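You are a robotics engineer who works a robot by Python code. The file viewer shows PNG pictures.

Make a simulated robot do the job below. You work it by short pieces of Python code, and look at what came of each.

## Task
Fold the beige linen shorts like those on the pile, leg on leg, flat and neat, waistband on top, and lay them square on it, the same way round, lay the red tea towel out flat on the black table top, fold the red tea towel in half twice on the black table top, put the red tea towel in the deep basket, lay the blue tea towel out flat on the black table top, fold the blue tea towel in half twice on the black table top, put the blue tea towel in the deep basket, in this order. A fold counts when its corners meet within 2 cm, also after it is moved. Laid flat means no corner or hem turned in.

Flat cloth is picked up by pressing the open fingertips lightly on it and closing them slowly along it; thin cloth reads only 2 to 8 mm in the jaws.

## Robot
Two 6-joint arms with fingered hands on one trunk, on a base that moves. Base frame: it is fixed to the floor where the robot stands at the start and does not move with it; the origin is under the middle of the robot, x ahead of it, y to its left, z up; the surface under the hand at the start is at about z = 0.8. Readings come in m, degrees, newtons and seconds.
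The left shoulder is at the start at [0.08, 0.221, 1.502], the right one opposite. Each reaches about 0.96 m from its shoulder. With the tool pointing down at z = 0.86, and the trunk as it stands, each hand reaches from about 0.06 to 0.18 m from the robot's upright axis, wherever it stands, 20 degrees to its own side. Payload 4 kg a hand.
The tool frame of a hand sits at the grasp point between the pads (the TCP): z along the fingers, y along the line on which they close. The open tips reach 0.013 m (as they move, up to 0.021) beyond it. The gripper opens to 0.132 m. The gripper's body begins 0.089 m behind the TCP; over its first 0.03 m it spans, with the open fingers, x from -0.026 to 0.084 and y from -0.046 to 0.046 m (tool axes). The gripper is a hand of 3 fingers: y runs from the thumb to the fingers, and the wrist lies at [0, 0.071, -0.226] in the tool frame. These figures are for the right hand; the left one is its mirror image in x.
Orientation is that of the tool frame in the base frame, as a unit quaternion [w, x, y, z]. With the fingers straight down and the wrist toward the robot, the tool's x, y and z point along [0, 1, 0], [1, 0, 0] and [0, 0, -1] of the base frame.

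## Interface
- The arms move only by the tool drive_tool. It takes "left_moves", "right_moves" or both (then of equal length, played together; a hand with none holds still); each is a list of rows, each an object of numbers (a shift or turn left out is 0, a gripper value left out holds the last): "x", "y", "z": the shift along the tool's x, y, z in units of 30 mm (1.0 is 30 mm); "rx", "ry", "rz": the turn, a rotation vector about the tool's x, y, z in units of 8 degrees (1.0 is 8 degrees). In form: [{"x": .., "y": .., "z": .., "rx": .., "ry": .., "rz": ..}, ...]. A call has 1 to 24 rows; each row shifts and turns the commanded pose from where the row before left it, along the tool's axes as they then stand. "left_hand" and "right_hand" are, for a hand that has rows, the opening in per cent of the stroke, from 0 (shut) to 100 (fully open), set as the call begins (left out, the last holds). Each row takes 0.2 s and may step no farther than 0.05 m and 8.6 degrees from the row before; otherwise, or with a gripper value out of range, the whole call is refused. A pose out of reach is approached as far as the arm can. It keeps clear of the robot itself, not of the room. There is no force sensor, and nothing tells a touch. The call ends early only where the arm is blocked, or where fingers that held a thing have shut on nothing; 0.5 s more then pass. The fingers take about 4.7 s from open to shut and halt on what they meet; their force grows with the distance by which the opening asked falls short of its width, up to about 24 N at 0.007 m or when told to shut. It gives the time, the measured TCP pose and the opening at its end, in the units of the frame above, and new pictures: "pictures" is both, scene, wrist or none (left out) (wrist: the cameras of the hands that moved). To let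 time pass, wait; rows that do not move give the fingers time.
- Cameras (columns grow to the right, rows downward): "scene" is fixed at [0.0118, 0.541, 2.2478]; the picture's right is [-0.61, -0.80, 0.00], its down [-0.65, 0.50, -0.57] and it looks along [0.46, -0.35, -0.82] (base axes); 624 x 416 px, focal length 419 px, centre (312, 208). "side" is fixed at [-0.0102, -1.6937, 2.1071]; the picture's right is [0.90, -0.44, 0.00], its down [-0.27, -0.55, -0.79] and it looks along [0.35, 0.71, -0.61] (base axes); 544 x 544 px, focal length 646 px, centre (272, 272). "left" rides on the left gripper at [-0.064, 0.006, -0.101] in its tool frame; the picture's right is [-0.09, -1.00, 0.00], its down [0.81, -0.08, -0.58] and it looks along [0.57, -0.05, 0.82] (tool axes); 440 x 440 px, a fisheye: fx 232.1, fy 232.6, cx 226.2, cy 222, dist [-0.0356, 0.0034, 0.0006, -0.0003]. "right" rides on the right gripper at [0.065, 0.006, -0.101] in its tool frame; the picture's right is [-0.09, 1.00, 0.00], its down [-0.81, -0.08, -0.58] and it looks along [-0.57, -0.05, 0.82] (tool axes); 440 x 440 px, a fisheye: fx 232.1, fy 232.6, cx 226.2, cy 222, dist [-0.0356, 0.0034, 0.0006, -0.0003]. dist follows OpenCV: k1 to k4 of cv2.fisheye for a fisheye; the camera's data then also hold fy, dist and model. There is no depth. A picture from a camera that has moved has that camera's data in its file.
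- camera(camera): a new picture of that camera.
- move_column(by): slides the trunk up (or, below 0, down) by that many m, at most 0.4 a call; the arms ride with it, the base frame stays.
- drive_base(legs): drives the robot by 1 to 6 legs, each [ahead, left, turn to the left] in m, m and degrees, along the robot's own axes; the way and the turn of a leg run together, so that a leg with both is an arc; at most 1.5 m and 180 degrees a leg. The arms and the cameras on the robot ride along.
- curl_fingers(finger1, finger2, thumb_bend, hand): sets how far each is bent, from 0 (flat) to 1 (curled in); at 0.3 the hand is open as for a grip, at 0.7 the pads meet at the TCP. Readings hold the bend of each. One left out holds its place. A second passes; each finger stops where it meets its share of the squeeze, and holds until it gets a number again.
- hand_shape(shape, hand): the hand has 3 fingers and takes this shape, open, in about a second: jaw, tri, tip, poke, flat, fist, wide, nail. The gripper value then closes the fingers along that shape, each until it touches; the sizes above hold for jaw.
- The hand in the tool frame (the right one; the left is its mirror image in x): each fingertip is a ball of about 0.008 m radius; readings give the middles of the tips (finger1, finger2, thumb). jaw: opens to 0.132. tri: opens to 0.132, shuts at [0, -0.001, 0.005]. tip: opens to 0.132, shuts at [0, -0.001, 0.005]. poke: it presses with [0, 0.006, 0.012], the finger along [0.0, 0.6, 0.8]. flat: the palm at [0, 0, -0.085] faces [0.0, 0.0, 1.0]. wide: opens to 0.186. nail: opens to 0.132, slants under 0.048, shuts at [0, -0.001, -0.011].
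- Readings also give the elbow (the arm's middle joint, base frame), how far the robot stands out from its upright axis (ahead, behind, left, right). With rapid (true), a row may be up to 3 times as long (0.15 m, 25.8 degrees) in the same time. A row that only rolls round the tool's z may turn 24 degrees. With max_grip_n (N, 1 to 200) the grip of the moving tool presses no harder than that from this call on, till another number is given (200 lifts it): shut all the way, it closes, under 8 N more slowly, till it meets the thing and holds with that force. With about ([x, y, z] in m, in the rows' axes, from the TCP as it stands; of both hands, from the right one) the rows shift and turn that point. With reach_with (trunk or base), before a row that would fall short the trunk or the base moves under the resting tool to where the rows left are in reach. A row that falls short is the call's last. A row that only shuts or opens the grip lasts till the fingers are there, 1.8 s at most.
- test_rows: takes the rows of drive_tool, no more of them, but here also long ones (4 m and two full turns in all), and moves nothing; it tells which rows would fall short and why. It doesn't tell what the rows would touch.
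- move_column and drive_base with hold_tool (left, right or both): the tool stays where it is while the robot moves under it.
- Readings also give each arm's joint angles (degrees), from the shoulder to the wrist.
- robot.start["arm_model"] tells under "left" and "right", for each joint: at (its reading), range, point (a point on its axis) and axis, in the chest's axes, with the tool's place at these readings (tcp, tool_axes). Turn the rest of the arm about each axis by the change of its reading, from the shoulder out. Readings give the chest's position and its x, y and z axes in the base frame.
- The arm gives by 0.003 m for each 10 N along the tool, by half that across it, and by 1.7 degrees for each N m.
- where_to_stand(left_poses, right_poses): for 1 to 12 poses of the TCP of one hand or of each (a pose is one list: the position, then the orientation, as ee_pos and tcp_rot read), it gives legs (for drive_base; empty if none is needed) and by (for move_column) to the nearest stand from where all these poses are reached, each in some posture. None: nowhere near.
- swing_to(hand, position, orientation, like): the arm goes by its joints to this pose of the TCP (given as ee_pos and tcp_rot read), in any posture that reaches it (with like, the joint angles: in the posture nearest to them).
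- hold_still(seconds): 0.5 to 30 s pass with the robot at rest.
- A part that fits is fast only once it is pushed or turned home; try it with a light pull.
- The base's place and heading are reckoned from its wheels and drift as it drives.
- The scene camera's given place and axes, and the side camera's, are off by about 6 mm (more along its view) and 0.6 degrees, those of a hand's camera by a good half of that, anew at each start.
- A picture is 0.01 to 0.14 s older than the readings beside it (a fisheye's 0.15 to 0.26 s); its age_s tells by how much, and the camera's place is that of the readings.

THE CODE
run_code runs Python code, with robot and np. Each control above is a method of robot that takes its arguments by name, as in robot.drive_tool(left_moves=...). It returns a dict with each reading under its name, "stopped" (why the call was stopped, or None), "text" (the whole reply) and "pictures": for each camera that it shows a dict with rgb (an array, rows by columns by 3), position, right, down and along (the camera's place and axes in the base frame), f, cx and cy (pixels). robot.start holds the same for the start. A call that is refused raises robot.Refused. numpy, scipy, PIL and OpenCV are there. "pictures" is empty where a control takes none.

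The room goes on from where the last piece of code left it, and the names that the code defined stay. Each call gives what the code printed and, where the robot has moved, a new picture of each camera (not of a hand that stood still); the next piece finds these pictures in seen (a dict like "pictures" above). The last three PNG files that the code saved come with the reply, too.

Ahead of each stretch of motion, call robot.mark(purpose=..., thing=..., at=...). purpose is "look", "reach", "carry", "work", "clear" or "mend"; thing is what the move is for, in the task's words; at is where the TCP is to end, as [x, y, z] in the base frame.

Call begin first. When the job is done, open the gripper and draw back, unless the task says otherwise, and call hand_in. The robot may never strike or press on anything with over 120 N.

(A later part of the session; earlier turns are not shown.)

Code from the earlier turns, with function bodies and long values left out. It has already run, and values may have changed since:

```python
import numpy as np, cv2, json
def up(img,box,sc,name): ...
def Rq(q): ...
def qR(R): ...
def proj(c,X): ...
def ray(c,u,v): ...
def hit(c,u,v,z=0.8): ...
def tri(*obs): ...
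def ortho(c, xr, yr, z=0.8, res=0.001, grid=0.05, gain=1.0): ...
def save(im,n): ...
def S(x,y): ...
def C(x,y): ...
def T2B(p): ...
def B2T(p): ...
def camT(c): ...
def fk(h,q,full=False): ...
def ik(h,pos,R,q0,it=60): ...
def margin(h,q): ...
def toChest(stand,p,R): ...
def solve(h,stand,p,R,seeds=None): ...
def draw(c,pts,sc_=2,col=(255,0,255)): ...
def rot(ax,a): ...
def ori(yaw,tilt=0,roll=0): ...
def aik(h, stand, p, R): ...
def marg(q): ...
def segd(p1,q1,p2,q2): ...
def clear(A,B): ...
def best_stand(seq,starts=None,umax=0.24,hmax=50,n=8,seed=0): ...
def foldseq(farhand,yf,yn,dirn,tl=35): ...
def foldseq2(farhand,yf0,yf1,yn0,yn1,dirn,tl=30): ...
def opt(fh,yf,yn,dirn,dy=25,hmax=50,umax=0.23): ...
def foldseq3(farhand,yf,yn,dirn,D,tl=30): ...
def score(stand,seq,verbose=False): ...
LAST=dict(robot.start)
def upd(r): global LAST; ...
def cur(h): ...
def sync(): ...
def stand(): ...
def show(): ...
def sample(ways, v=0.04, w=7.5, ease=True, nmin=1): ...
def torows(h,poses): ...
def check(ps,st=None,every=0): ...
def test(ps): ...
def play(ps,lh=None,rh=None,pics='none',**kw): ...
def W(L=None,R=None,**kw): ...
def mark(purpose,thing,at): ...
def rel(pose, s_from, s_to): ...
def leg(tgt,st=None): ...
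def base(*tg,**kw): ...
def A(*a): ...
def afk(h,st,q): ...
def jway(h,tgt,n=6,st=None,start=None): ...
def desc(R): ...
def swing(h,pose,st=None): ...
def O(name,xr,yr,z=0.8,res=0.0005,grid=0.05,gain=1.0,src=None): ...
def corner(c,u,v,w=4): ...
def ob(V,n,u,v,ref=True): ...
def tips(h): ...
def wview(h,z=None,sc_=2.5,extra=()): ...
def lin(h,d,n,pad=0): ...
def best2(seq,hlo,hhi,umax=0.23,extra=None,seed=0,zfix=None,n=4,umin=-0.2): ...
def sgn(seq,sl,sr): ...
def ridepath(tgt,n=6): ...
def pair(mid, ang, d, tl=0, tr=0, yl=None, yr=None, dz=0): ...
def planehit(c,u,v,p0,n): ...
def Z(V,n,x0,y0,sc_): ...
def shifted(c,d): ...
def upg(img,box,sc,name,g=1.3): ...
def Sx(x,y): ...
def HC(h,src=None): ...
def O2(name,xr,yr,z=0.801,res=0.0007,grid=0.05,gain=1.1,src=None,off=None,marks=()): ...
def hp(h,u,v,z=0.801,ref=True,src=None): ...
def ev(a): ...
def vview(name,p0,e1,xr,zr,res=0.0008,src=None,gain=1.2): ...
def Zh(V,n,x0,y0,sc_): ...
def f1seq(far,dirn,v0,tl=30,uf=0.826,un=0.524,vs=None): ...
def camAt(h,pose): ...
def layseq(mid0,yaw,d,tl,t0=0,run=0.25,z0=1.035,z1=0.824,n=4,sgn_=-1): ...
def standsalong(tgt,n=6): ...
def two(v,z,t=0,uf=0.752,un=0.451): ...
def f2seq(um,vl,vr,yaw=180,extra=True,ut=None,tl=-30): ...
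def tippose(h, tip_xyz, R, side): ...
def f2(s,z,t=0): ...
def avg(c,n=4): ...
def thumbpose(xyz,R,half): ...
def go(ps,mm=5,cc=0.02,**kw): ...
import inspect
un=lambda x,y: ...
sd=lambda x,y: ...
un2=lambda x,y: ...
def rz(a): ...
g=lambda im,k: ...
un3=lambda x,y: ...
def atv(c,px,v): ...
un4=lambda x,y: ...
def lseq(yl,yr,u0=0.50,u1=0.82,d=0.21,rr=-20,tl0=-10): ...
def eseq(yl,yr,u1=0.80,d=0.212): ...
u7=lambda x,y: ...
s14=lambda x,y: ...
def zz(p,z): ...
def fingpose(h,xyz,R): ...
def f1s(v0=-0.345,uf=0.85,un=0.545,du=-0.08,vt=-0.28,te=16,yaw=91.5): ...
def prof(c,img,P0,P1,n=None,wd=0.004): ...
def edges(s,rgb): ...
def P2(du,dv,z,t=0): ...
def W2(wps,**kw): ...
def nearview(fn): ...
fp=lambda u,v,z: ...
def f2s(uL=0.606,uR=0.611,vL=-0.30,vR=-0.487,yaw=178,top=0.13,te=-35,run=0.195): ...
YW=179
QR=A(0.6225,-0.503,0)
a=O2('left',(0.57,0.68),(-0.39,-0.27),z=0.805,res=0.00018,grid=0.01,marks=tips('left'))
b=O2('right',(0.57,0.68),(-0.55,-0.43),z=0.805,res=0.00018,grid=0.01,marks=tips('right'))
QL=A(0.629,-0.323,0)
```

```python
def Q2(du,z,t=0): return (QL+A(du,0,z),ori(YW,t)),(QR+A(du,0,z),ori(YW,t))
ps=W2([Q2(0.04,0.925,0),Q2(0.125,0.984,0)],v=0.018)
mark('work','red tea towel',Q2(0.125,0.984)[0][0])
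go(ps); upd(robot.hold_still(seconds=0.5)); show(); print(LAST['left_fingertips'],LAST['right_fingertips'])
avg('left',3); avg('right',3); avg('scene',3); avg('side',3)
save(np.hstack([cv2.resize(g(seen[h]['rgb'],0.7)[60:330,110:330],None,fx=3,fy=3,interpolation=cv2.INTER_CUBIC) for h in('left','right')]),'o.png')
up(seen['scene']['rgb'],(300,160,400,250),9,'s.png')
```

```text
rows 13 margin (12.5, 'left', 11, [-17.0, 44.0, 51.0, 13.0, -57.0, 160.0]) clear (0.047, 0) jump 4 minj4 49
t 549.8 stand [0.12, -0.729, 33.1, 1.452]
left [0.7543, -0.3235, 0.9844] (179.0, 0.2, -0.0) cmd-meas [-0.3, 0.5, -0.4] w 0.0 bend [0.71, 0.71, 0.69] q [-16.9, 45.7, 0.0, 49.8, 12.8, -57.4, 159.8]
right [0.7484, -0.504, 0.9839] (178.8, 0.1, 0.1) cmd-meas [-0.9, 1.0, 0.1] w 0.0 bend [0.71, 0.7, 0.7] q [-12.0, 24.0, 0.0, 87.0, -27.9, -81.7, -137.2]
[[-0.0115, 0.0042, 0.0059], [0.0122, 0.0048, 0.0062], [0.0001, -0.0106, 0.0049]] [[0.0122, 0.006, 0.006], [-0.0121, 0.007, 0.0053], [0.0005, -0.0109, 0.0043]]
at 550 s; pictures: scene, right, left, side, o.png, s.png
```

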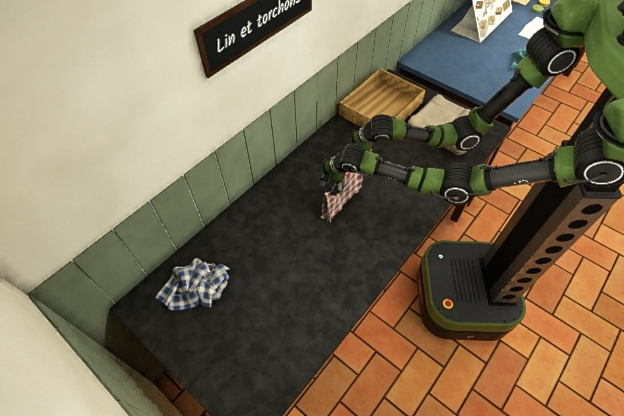

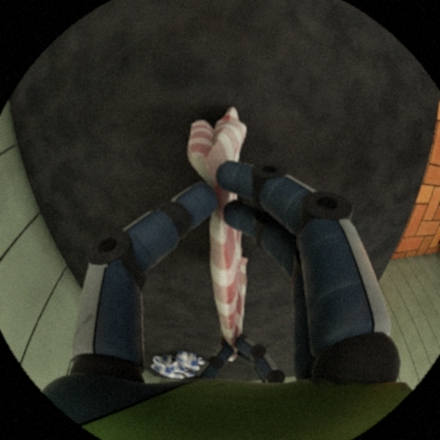

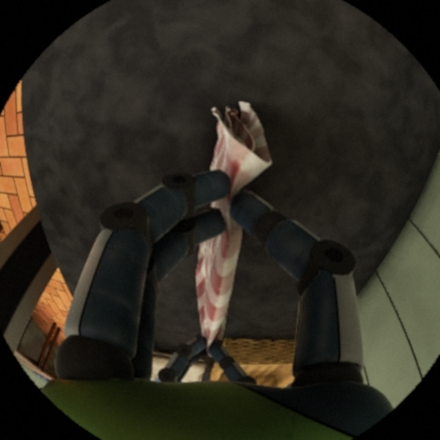

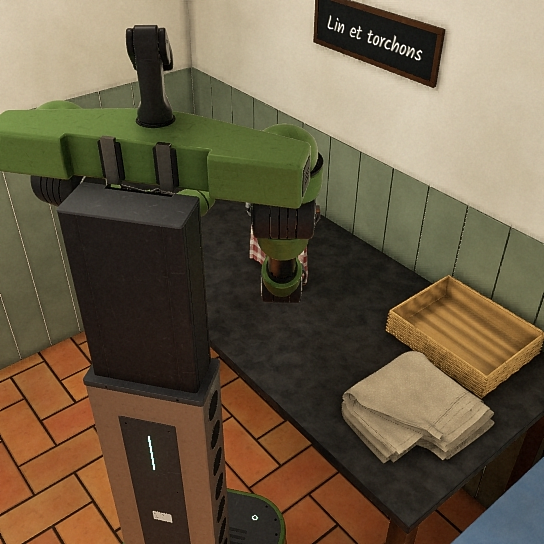

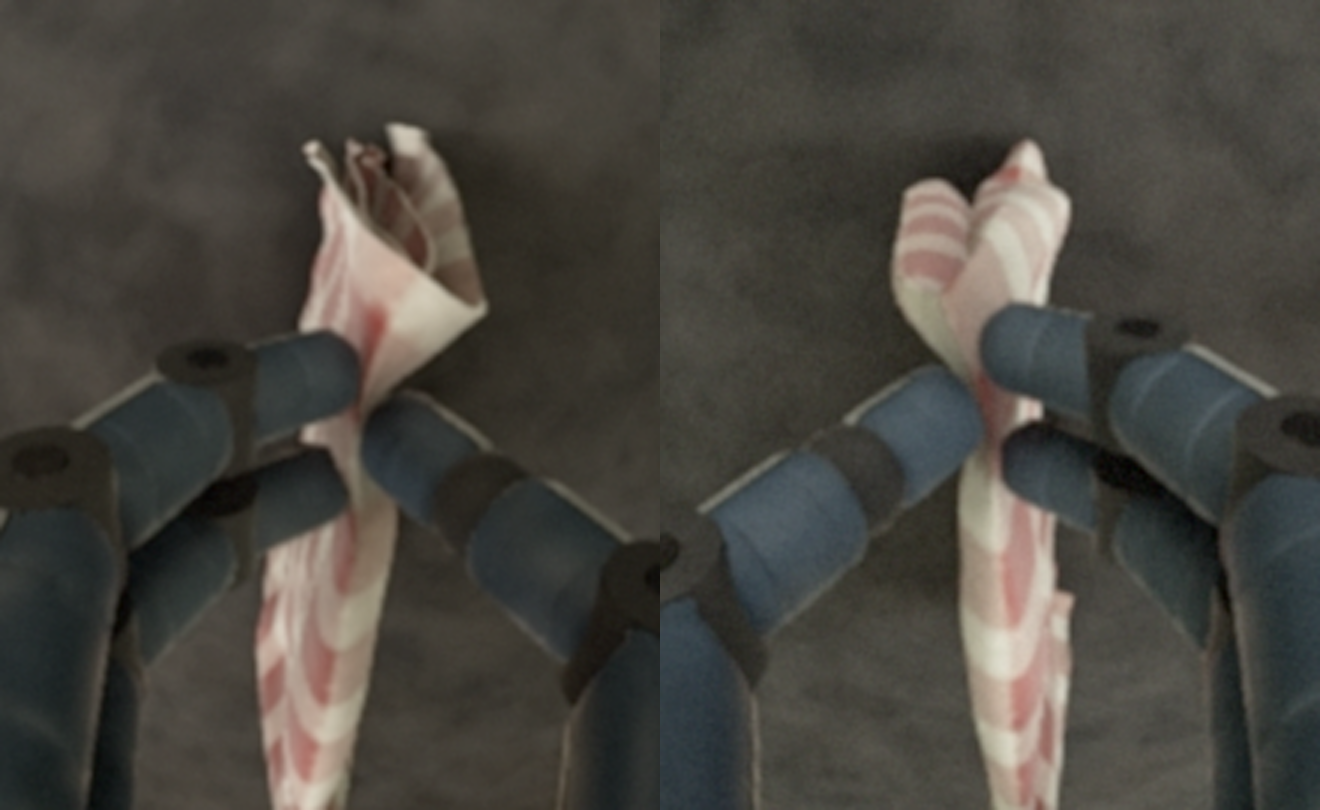

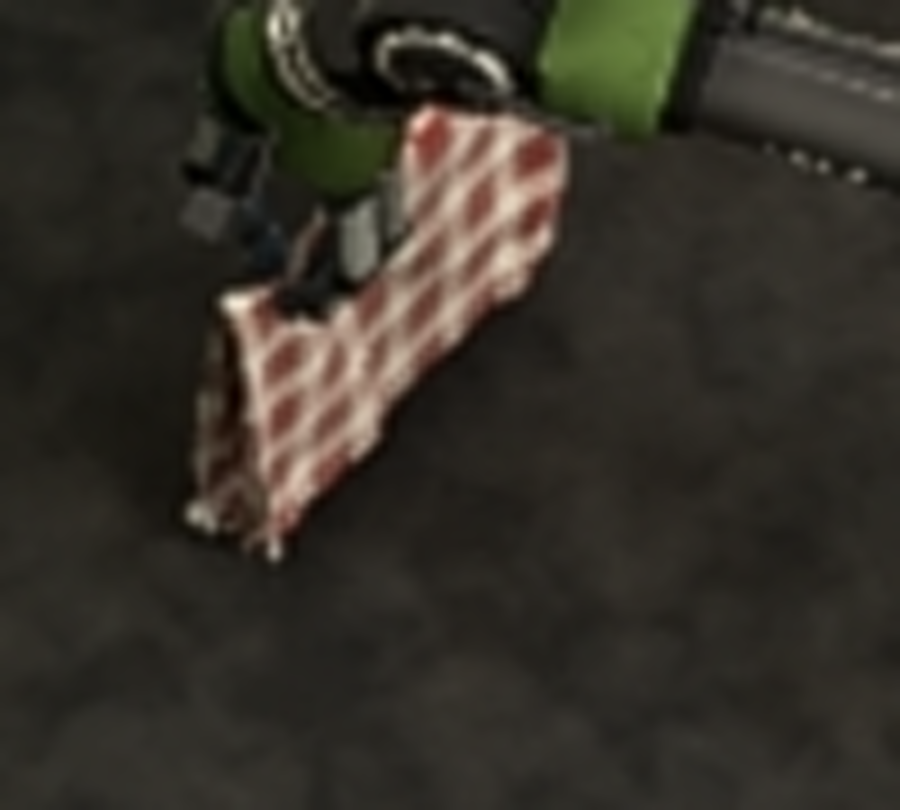

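```python
wp=[Q2(0.095,0.970,-4),Q2(0.05,0.948,-10),Q2(-0.005,0.90,-20),Q2(-0.058,0.85,-31),Q2(-0.078,0.830,-38)]
ps=W2(wp,v=0.016,w=4); check(ps,every=4)
mark('work','red tea towel',wp[-1][0][0])
go(ps); show(); print(LAST['left_fingertips'],LAST['right_fingertips'])
avg('left',4); avg('right',4); avg('scene',3)
save(np.hstack([cv2.resize(g(seen[h]['rgb'],0.8)[60:400,:],None,fx=1.7,fy=1.7,interpolation=cv2.INTER_CUBIC) for h in('left','right')]),'p.png')
up(seen['scene']['rgb'],(320,170,420,260),9,'s.png')
```

```text
0 {'left': [-17.0, 43.0, 53.0, 13.0, -57.0, 159.0], 'right': [-13.0, 22.0, 88.0, -29.0, -81.0, -136.0]} 0.051
4 {'left': [-14.0, 27.0, 74.0, 18.0, -56.0, 156.0], 'right': [-21.0, 12.0, 96.0, -39.0, -78.0, -127.0]} 0.048
8 {'left': [-11.0, 14.0, 84.0, 27.0, -47.0, 148.0], 'right': [-30.0, 5.0, 96.0, -51.0, -75.0, -114.0]} 0.044
12 {'left': [-7.0, 4.0, 87.0, 45.0, -36.0, 129.0], 'right': [-39.0, 1.0, 90.0, -64.0, -75.0, -98.0]} 0.039
16 {'left': [-2.0, -4.0, 82.0, 83.0, -32.0, 90.0], 'right': [-50.0, 1.0, 77.0, -78.0, -81.0, -79.0]} 0.033
17 {'left': [-1.0, -4.0, 81.0, 87.0, -32.0, 85.0], 'right': [-51.0, 1.0, 76.0, -79.0, -82.0, -78.0]} 0.033
rows 18 margin (12.7, 'left', 0, [-17.0, 43.0, 53.0, 13.0, -57.0, 159.0]) clear (0.033, 17) jump 11 minj4 53
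rows 18 margin (12.7, 'left', 0, [-17.0, 43.0, 53.0, 13.0, -57.0, 159.0]) clear (0.033, 17) jump 11 minj4 53
t 554.2 stand [0.12, -0.729, 33.1, 1.452]
left [0.5502, -0.3228, 0.8306] (179.0, -38.1, 0.1) cmd-meas [0.8, -0.2, -0.6] w 0.0 bend [0.71, 0.71, 0.69] q [-0.8, -3.6, 0.0, 81.3, 87.3, -32.4, 85.6]
right [0.5448, -0.5028, 0.8301] (178.8, -37.7, -0.2) cmd-meas [-0.3, -0.2, -0.1] w 0.0 bend [0.71, 0.7, 0.69] q [-50.4, 1.6, 0.0, 75.6, -79.3, -81.9, -78.1]
[[-0.0115, 0.0042, 0.0059], [0.0119, 0.0042, 0.0046], [0.0001, -0.0106, 0.0049]] [[0.0118, 0.0057, 0.0053], [-0.0118, 0.0064, 0.0057], [0.0005, -0.0109, 0.0043]]
at 554 s; pictures: scene, right, left, side, p.png, s.png
```

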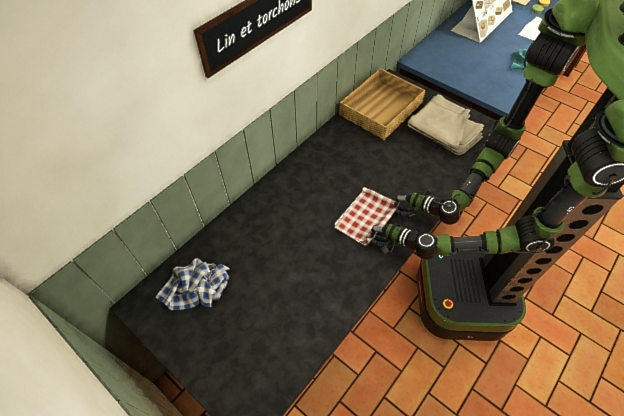

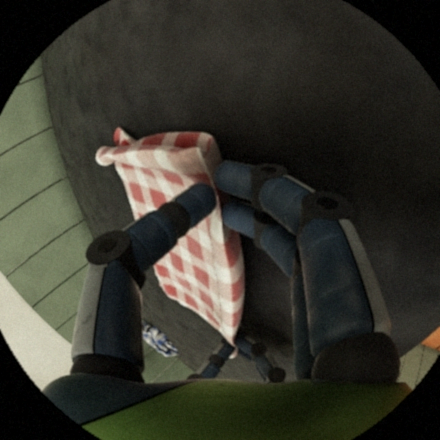

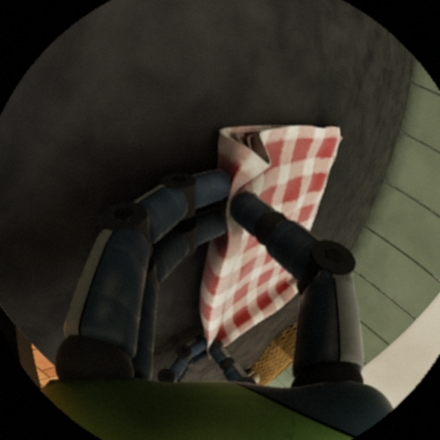

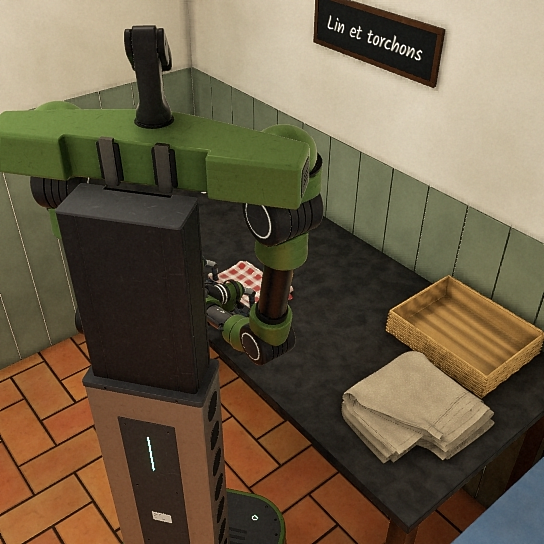

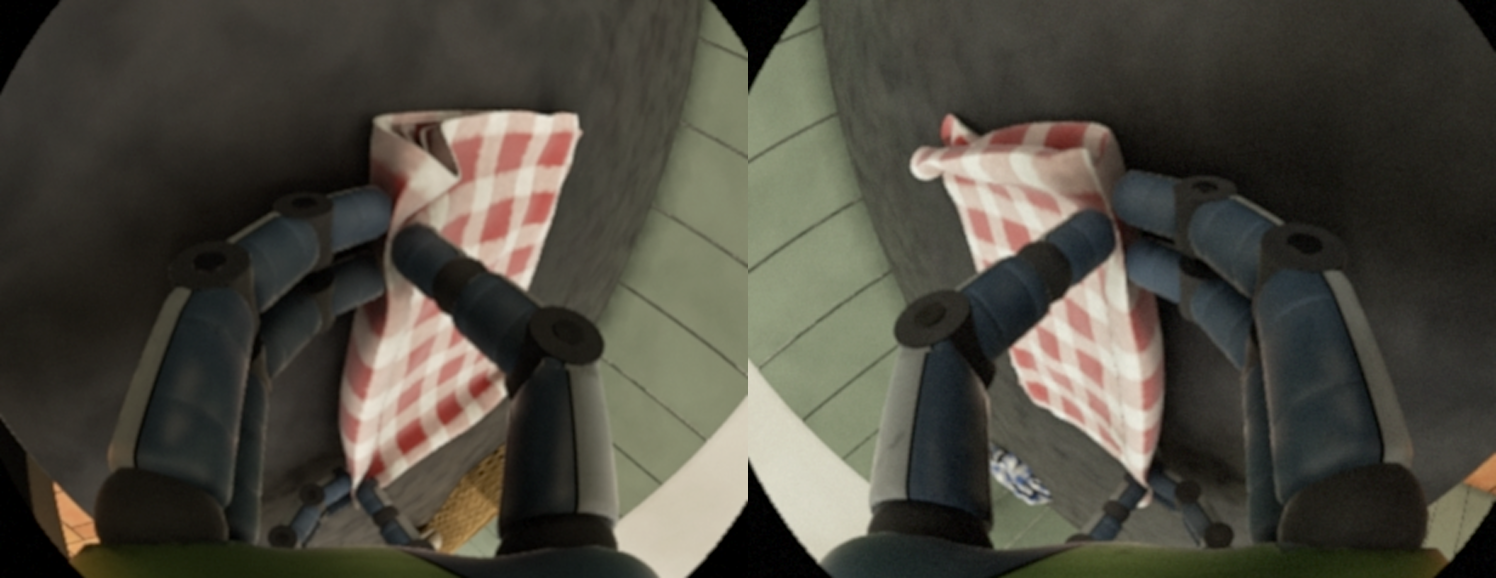

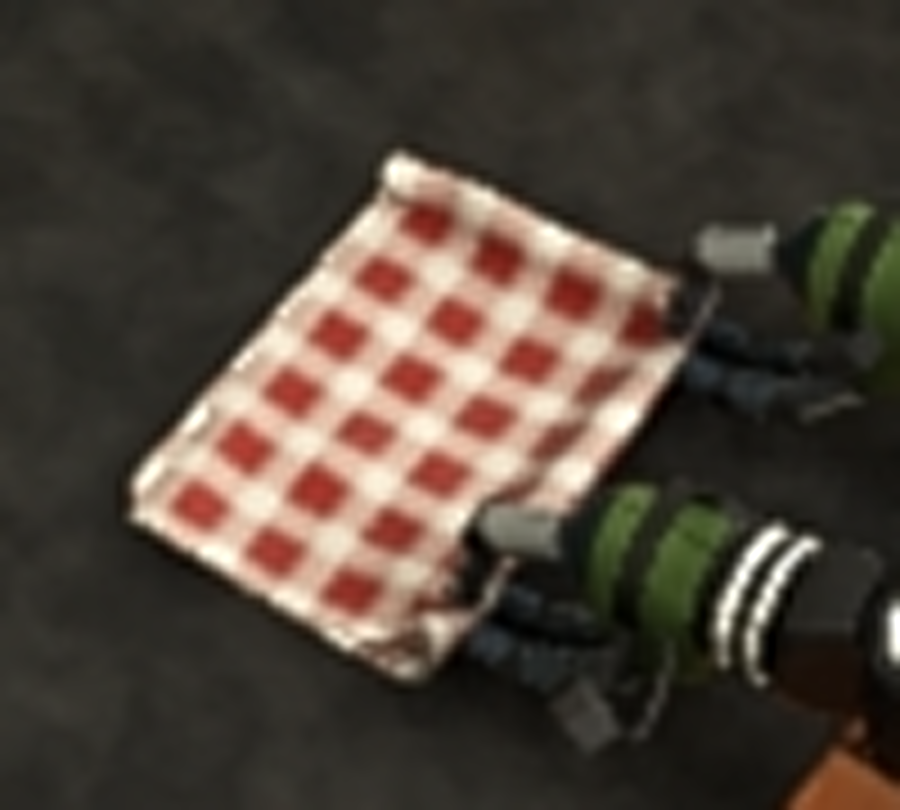

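```python
mark('clear','red tea towel',A(0.68,-0.31,0.885))
go({h:lin(h,(0,0,0.003),5) for h in('left','right')},lh=16,rh=16)
ps=W(L=[(A(0.535,-0.323,0.855),ori(179,-32)),(A(0.57,-0.32,0.895),ori(177,-15)),(A(0.685,-0.305,0.885),ori(175,0))],R=[(A(0.53,-0.503,0.855),ori(179,-32)),(A(0.565,-0.506,0.895),ori(177,-15)),(A(0.68,-0.51,0.89),ori(175,0))],v=0.022,w=5)
go(ps); show()
avg('left',8); avg('right',8); avg('scene',4)
save(np.hstack([cv2.resize(g(seen[h]['rgb'],0.8)[60:400,:],None,fx=1.7,fy=1.7,interpolation=cv2.INTER_CUBIC) for h in('left','right')]),'p.png')
save(np.hstack([O2('left',(0.51,0.76),(-0.39,-0.25),z=0.807,res=0.00025,grid=0.01),O2('right',(0.51,0.76),(-0.56,-0.42),z=0.81,res=0.00025,grid=0.01)]),'o.png')
```

```text
rows 5 margin (32.7, 'right', 4, [-51.0, 1.0, 76.0, -79.0, -82.0, -78.0]) clear (0.033, 4) jump 0 minj4 76
rows 12 margin (24.2, 'left', 9, [-12.0, 27.0, 64.0, 21.0, -54.0, 148.0]) clear (0.031, 1) jump 17 minj4 54
t 559.2 stand [0.12, -0.729, 33.1, 1.452]
left [0.6841, -0.3052, 0.8858] (174.9, 0.2, -0.0) cmd-meas [0.9, 0.2, -0.8] w 0.0226 bend [0.63, 0.63, 0.63] q [-12.7, 33.8, 0.0, 54.5, 20.0, -52.8, 147.7]
right [0.6805, -0.5105, 0.8901] (175.3, 0.2, -0.2) cmd-meas [-0.5, 0.5, -0.1] w 0.021 bend [0.64, 0.64, 0.64] q [-17.5, 14.3, 0.0, 85.2, -32.7, -76.2, -123.4]
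at 559 s; pictures: scene, right, left, side, p.png, o.png
```

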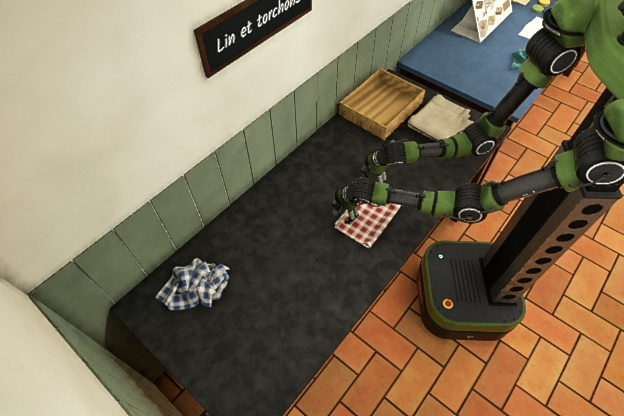

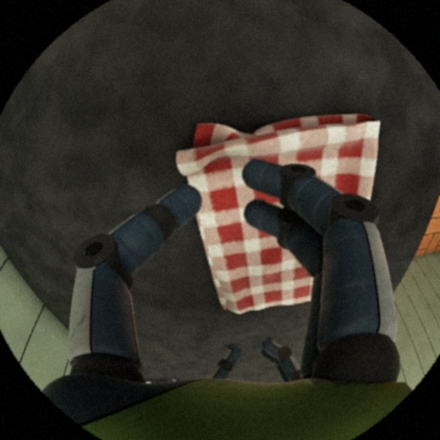

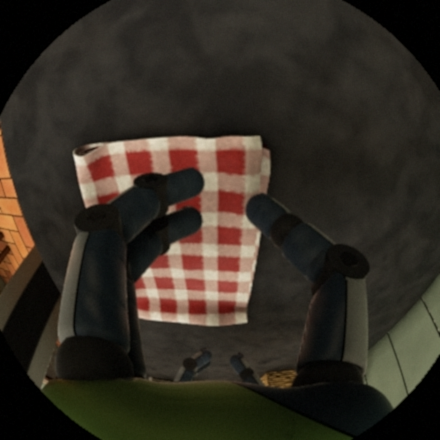

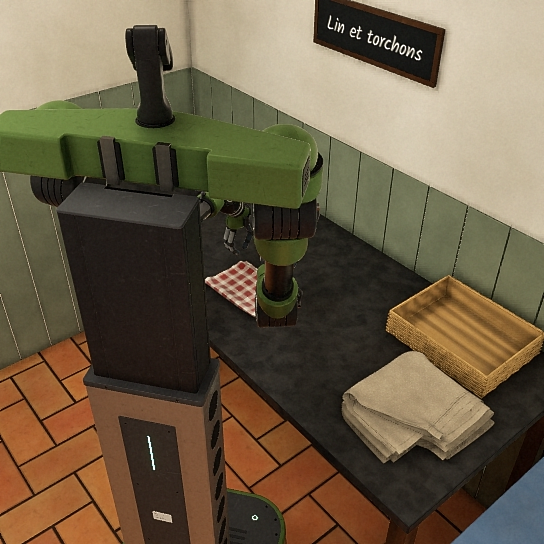

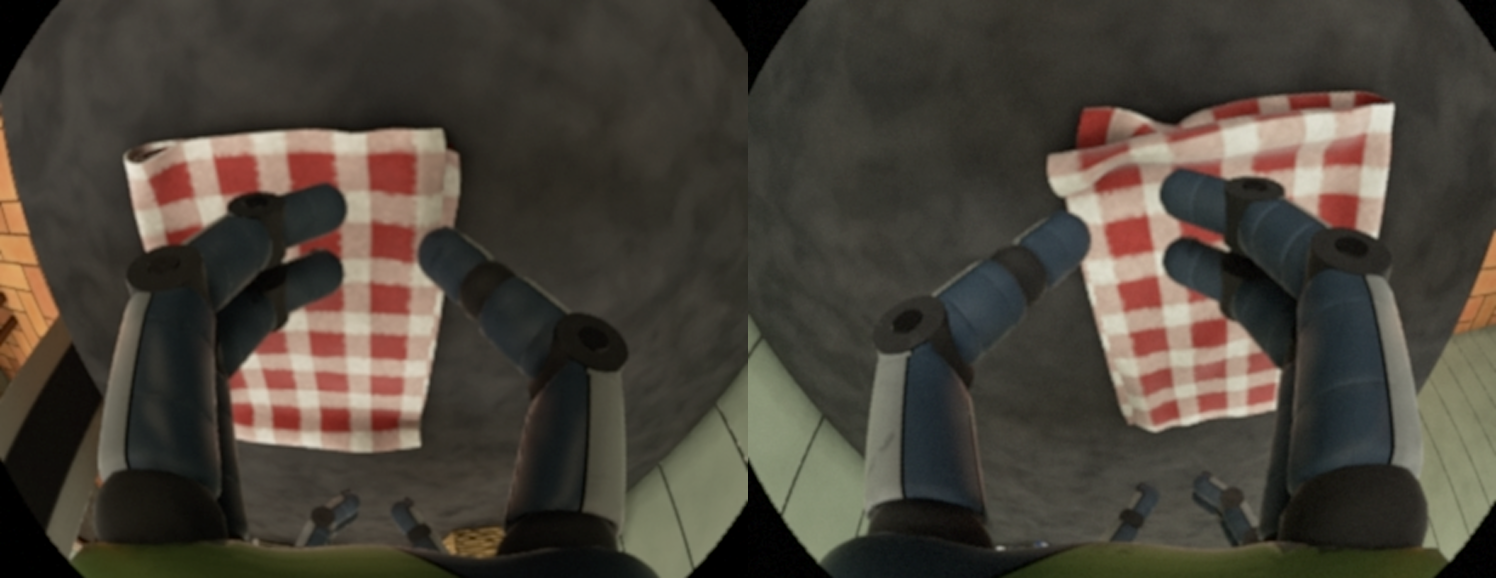

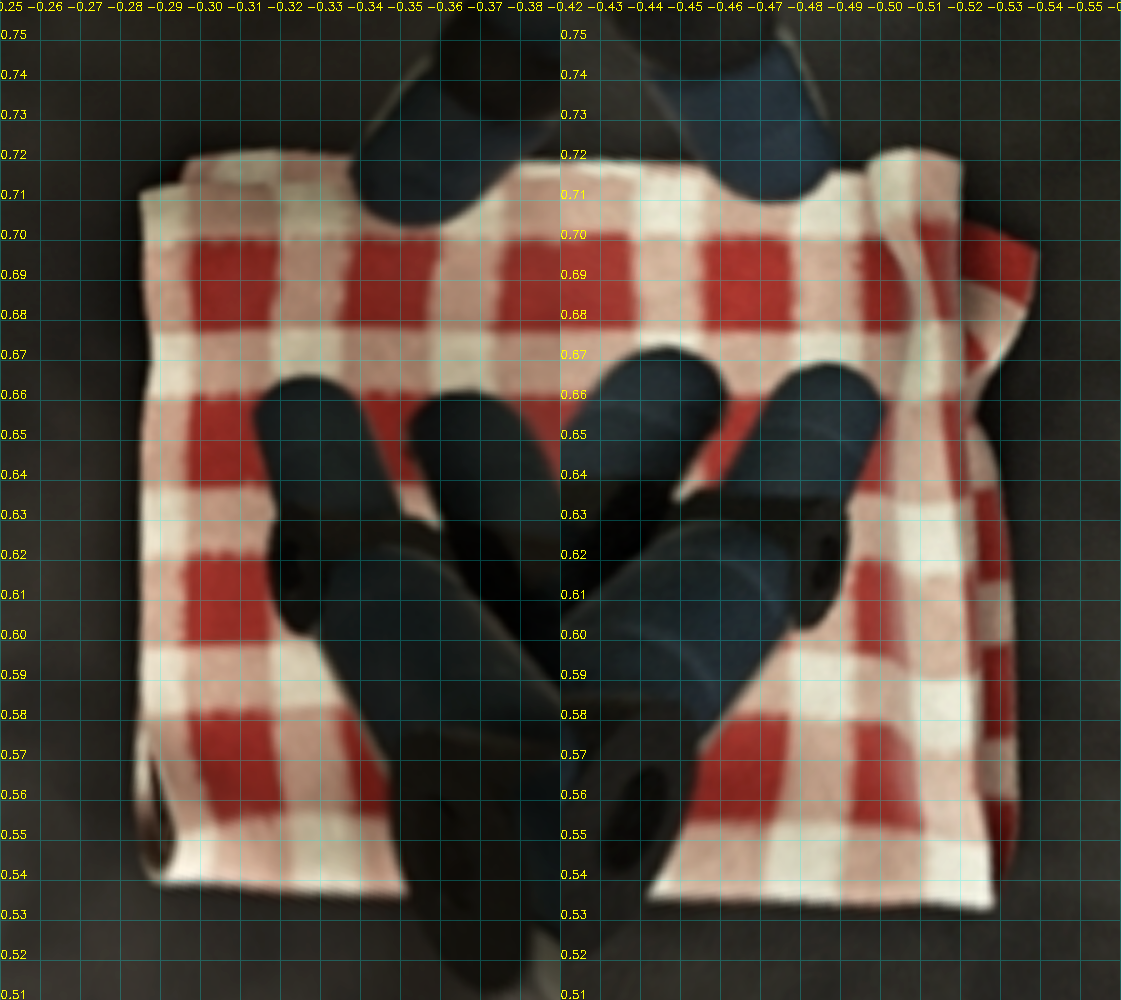

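```python
mark('look','red tea towel',A(0.70,-0.268,0.845))
ps=W(L=[(A(0.70,-0.268,0.848),ori(170,-10,28))],R=[(A(0.70,-0.545,0.852),ori(178,0,-28))],v=0.02,w=5); check(ps,every=3)
go(ps); show(); cl_a=cl=HC('left')
Lprev=seen['left']; Rprev=seen['right']
avg('left',8); avg('right',8)
up(g(np.rot90(seen['left']['rgb'],2),0.8),(130,130,400,290),5,'l.png')
up(g(np.rot90(seen['right']['rgb'],2),0.8),(40,130,310,290),5,'r.png')
```

```text
0 {'left': [-12.0, 35.0, 51.0, 24.0, -52.0, 145.0], 'right': [-17.0, 13.0, 86.0, -31.0, -74.0, -123.0]} 0.092
3 {'left': [-6.0, 49.0, 19.0, 51.0, -47.0, 120.0], 'right': [-10.0, 6.0, 91.0, -22.0, -61.0, -124.0]} 0.173
6 {'left': [-1.0, 50.0, -10.0, 63.0, -58.0, 112.0], 'right': [-3.0, 1.0, 92.0, -10.0, -47.0, -129.0]} 0.203
7 {'left': [-0.0, 50.0, -13.0, 64.0, -59.0, 112.0], 'right': [-2.0, 0.0, 91.0, -8.0, -45.0, -130.0]} 0.207
rows 8 margin (-27.2, 'left', 7, [-0.0, 50.0, -13.0, 64.0, -59.0, 112.0]) clear (0.092, 0) jump 18 minj4 -13
rows 8 margin (-27.2, 'left', 7, [-0.0, 50.0, -13.0, 64.0, -59.0, 112.0]) clear (0.092, 0) jump 18 minj4 -13
Traceback (most recent call last):
  File "code269", line 3, in <module>
    go(ps); show(); cl_a=cl=HC('left')
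    ~~^^^^
  File "code188", line 4, in go
    if m[0]<mm or m[1]<cc: raise RuntimeError('path not OK %s'%(m,))
                           ^^^^^^^^^^^^^^^^^^^^^^^^^^^^^^^^^^^^^^^^^
RuntimeError: path not OK (-27.2, 0.092, np.float64(17.944741267490286))
at 559 s; pictures: none, as the robot has not moved
```

```python
st=stand()
for ro in [(110,22,0),(125,20,0),(140,20,-10),(150,22,-15)]:
  for lo in [(150,-25,15),(130,-30,0),(170,-30,20)]:
    print(ro,lo,end=' '); score(st,[((A(0.57,-0.495,0.825),ori(*lo)),thumbpose((0.692,-0.533,0.811),ori(*ro),0.033))],True)
```

```text
(110, 22, 0) (150, -25, 15) {'left': [-15.0, 7.0, 73.0, 68.0, -60.0, 107.0], 'right': [-9.0, 21.0, 66.0, -16.0, -94.0, -68.0]} clr 0.043
(110, 22, 0) (130, -30, 0) {'left': [-14.0, 7.0, 73.0, 72.0, -67.0, 86.0], 'right': [-9.0, 21.0, 66.0, -16.0, -94.0, -68.0]} clr 0.043
(110, 22, 0) (170, -30, 20) {'left': [-16.0, -0.0, 79.0, 76.0, -42.0, 110.0], 'right': [-9.0, 21.0, 66.0, -16.0, -94.0, -68.0]} clr 0.043
(125, 20, 0) (150, -25, 15) {'left': [-15.0, 7.0, 73.0, 68.0, -60.0, 107.0], 'right': [-10.0, 21.0, 66.0, -19.0, -90.0, -81.0]} clr 0.036
(125, 20, 0) (130, -30, 0) {'left': [-14.0, 7.0, 73.0, 72.0, -67.0, 86.0], 'right': [-10.0, 21.0, 66.0, -19.0, -90.0, -81.0]} clr 0.036
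(125, 20, 0) (170, -30, 20) {'left': [-16.0, -0.0, 79.0, 76.0, -42.0, 110.0], 'right': [-10.0, 21.0, 66.0, -19.0, -90.0, -81.0]} clr 0.036
(140, 20, -10) (150, -25, 15) {'left': [-15.0, 7.0, 73.0, 68.0, -60.0, 107.0], 'right': [-10.0, 13.0, 77.0, -19.0, -80.0, -90.0]} clr 0.031
(140, 20, -10) (130, -30, 0) {'left': [-14.0, 7.0, 73.0, 72.0, -67.0, 86.0], 'right': [-10.0, 13.0, 77.0, -19.0, -80.0, -90.0]} clr 0.031
(140, 20, -10) (170, -30, 20) {'left': [-16.0, -0.0, 79.0, 76.0, -42.0, 110.0], 'right': [-10.0, 13.0, 77.0, -19.0, -80.0, -90.0]} clr 0.031
(150, 22, -15) (150, -25, 15) {'left': [-15.0, 7.0, 73.0, 68.0, -60.0, 107.0], 'right': [-7.0, 10.0, 80.0, -14.0, -73.0, -100.0]} clr 0.029
(150, 22, -15) (130, -30, 0) {'left': [-14.0, 7.0, 73.0, 72.0, -67.0, 86.0], 'right': [-7.0, 10.0, 80.0, -14.0, -73.0, -100.0]} clr 0.029
(150, 22, -15) (170, -30, 20) {'left': [-16.0, -0.0, 79.0, 76.0, -42.0, 110.0], 'right': [-7.0, 10.0, 80.0, -14.0, -73.0, -100.0]} clr 0.029
at 559 s; pictures: none, as the robot has not moved
```

```python
RRa=ori(115,22,0); RLa=ori(165,-26,6)
tp=lambda u,v,z:thumbpose((u,v,z),RRa,0.033)
fp=lambda u,v,z:fingpose('left',(u,v,z),RLa)
ps=W(L=[(A(0.62,-0.40,0.885),ori(170,-15,3)),fp(0.578,-0.497,0.85)],R=[(A(0.69,-0.51,0.88),ori(145,11)),tp(0.692,-0.536,0.838)],v=0.022,w=6); check(ps,every=3)
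mark('mend','red tea towel',tp(0.692,-0.534,0.811)[0])
go(ps,cc=0.012,rh=38); show()
avg('right',8); avg('left',6); print(tips('right').round(4),tips('left').round(4))
up(g(seen['right']['rgb'],0.8),(60,90,380,330),4,'r.png'); up(g(seen['left']['rgb'],0.8),(100,120,420,360),4,'l.png')
```

```text
0 {'left': [-13.0, 31.0, 58.0, 21.0, -53.0, 147.0], 'right': [-17.0, 15.0, 84.0, -33.0, -78.0, -121.0]} 0.07
3 {'left': [-14.0, 18.0, 76.0, 27.0, -53.0, 145.0], 'right': [-15.0, 19.0, 78.0, -31.0, -85.0, -110.0]} 0.061
6 {'left': [-17.0, 8.0, 86.0, 34.0, -48.0, 142.0], 'right': [-13.0, 21.0, 74.0, -27.0, -92.0, -98.0]} 0.054
9 {'left': [-20.0, 2.0, 90.0, 42.0, -42.0, 136.0], 'right': [-10.0, 21.0, 72.0, -22.0, -95.0, -84.0]} 0.029
12 {'left': [-23.0, -1.0, 89.0, 49.0, -37.0, 130.0], 'right': [-9.0, 20.0, 72.0, -17.0, -97.0, -74.0]} 0.018
rows 13 margin (18.1, 'right', 12, [-9.0, 20.0, 72.0, -17.0, -97.0, -74.0]) clear (0.018, 12) jump 7 minj4 58
rows 13 margin (18.1, 'right', 12, [-9.0, 20.0, 72.0, -17.0, -97.0, -74.0]) clear (0.018, 12) jump 7 minj4 58
t 562.2 stand [0.12, -0.729, 33.1, 1.452]
left [0.5923, -0.4998, 0.8638] (162.5, -26.1, 4.9) cmd-meas [-0.1, -0.2, -0.9] w 0.0226 bend [0.63, 0.63, 0.63] q [-23.1, 0.0, 0.0, 89.4, 48.9, -37.0, 130.3]
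right [0.6801, -0.5101, 0.8542] (115.2, 22.1, 0.2) cmd-meas [-0.4, 0.5, -0.1] w 0.0496 bend [0.55, 0.55, 0.55] q [-9.1, 20.9, 0.0, 71.3, -17.2, -97.4, -74.6]
[[ 0.6566 -0.4861  0.8625]
 [ 0.677  -0.4756  0.8619]
 [ 0.6934 -0.5377  0.8382]] [[ 0.5824 -0.4852  0.8495]
 [ 0.5738 -0.5085  0.8524]
 [ 0.6112 -0.5052  0.8685]]
at 562 s; pictures: scene, right, left, side, r.png, l.png
```

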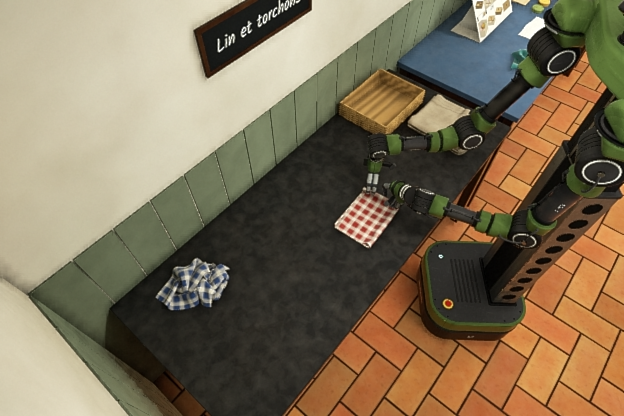

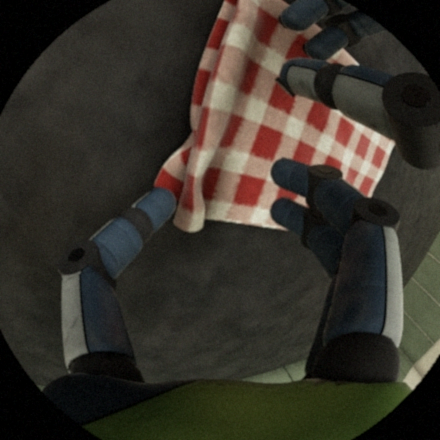

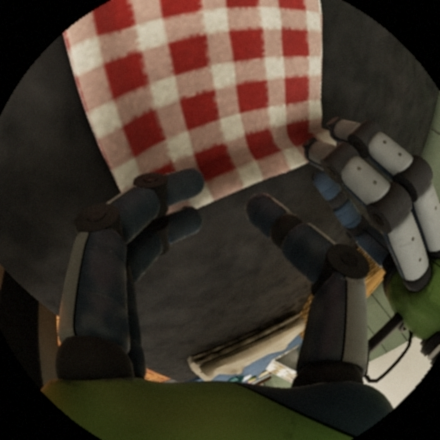

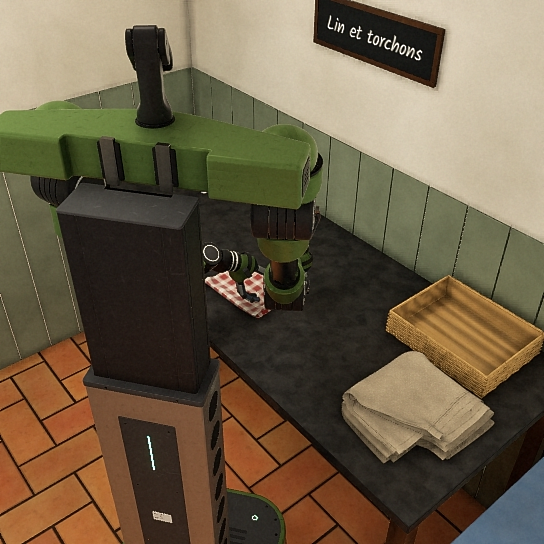

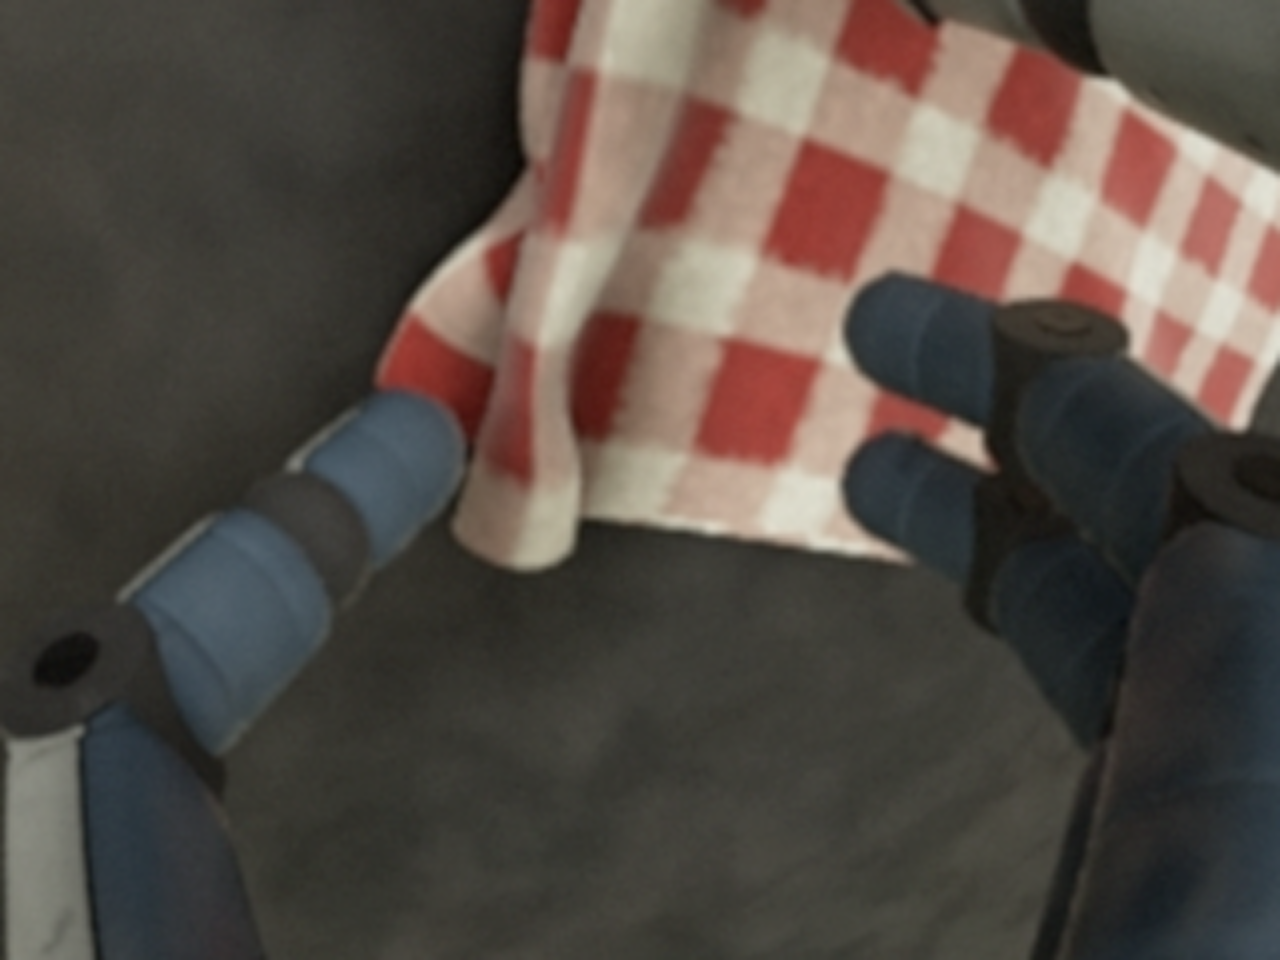

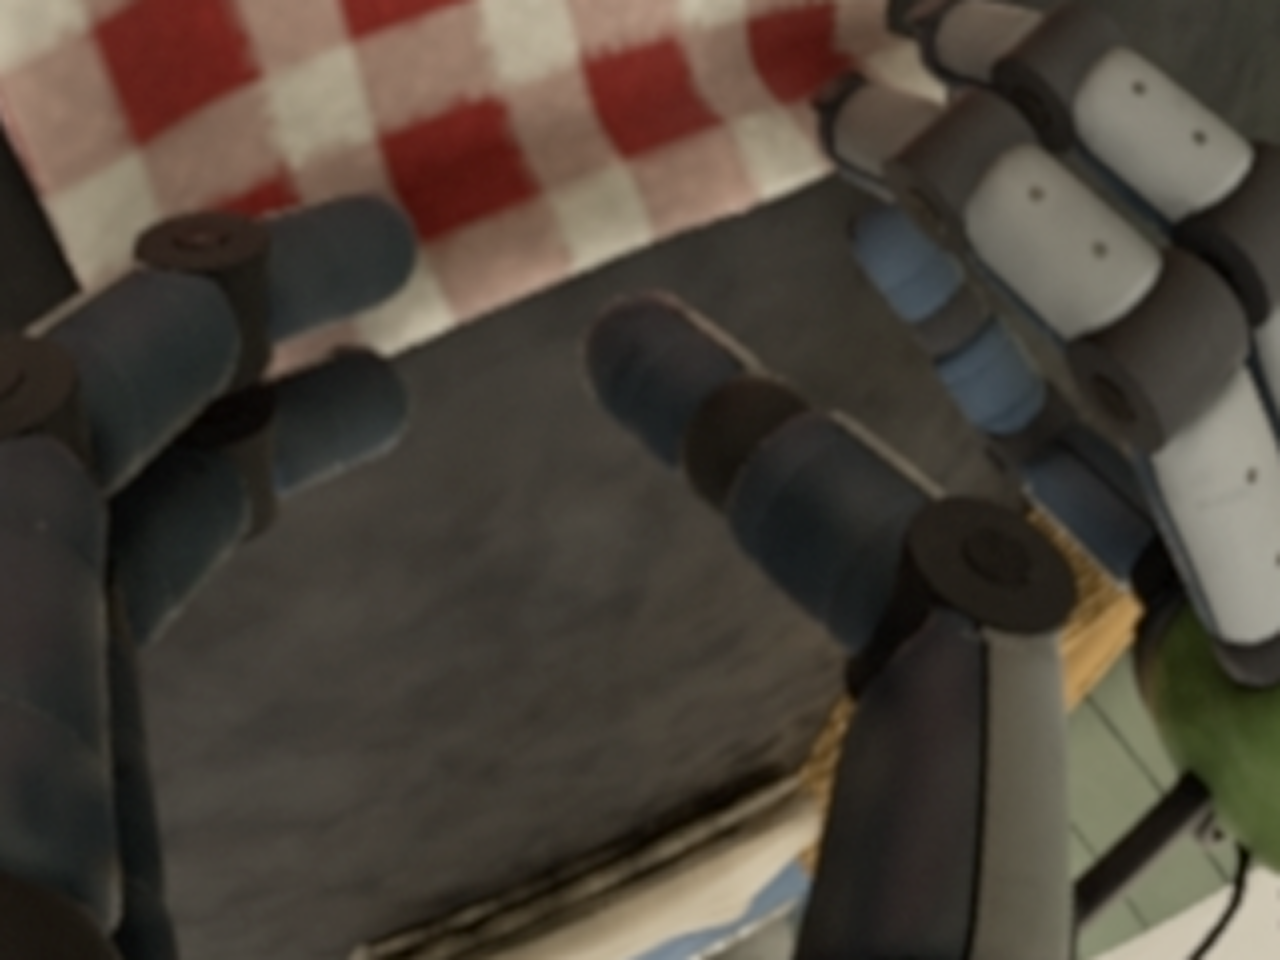

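```python
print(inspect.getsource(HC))
crp=HC('right',{'right':Rprev}) if False else None
try:
    c1=HC('right',dict(right=Rprev)); c2=HC('right')
    print(c1['position'],c2['position'])
    for nm,a,b in [('bottom corner',(197.1,123.5),(154.5,185)),('top outer',(175.9,151.2),(173.75,222.5)),('top crest',(178,163),(188,232))]:
        print(nm,tri((c1,*a),(c2,*b)))
except Exception as e: print('err',e)
for z in (0.803,0.808): print(hit(HC('right'),154.5,185,z).round(4))
```

```text
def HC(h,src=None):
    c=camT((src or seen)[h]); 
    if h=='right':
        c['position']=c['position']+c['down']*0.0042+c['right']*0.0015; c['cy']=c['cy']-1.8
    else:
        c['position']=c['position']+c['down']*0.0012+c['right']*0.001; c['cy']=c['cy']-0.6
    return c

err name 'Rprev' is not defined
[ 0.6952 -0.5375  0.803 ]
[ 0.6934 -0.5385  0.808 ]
at 562 s; pictures: none, as the robot has not moved
```

```python
tp=lambda u,v,z:(A(u,v,z)-RRa@A(*LAST['right_fingertips'][2]),RRa)
go(W(L=[fp(0.578,-0.499,0.835),fp(0.578,-0.499,0.825)],R=[tp(0.6895,-0.5335,0.822),tp(0.6895,-0.5325,0.809)],v=0.007),cc=0.0)
go(W(L=[fp(0.578,-0.499,0.8145)],v=0.005),cc=0.0); show()
avg('right',3); i0=cv2.resize(g(seen['right']['rgb'],0.8)[0:280,100:340],None,fx=3,fy=3,interpolation=cv2.INTER_CUBIC)
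go(W(L=[fp(0.562,-0.499,0.8145)],v=0.004),cc=0.0); show()
avg('right',4); avg('left',4); i1=cv2.resize(g(seen['right']['rgb'],0.8)[0:280,100:340],None,fx=3,fy=3,interpolation=cv2.INTER_CUBIC)
save(np.hstack([i0,i1]),'o.png'); up(g(seen['left']['rgb'],0.8),(40,0,440,360),2.5,'l.png')
```

```text
rows 6 margin (18.5, 'right', 0, [-9.0, 20.0, 71.0, -17.0, -96.0, -74.0]) clear (0.015, 4) jump 1 minj4 66
rows 4 margin (48.2, 'left', 0, [-24.0, 0.0, 84.0, 54.0, -34.0, 124.0]) clear (0.014, 1) jump 1 minj4 82
t 566.1 stand [0.12, -0.729, 33.1, 1.452]
left [0.5919, -0.5019, 0.8278] (162.3, -26.1, 4.9) cmd-meas [0.4, -0.0, -0.4] w 0.0226 bend [0.63, 0.64, 0.63] q [-23.4, 1.0, 0.0, 82.2, 55.8, -33.1, 122.0]
right [0.677, -0.5046, 0.8273] (115.2, 21.8, 0.1) cmd-meas [-0.7, -0.2, -2.4] w 0.0502 bend [0.55, 0.55, 0.55] q [-9.9, 21.8, 0.0, 65.4, -17.2, -92.8, -72.4]
rows 6 margin (50.4, 'left', 2, [-23.0, -1.0, 84.0, 56.0, -33.0, 122.0]) clear (0.016, 0) jump 1 minj4 82
t 567.8 stand [0.12, -0.729, 33.1, 1.452]
left [0.576, -0.5022, 0.8276] (162.3, -26.1, 4.9) cmd-meas [0.2, 0.3, -0.2] w 0.0226 bend [0.63, 0.64, 0.63] q [-23.0, -1.4, 0.0, 84.8, 55.8, -33.5, 121.9]
right [0.6769, -0.5045, 0.8275] (115.2, 21.8, 0.1) cmd-meas [-0.7, -0.3, -2.6] w 0.0502 bend [0.55, 0.55, 0.55] q [-9.9, 21.8, 0.0, 65.4, -17.2, -92.8, -72.4]
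at 568 s; pictures: scene, right, left, side, o.png, l.png
```

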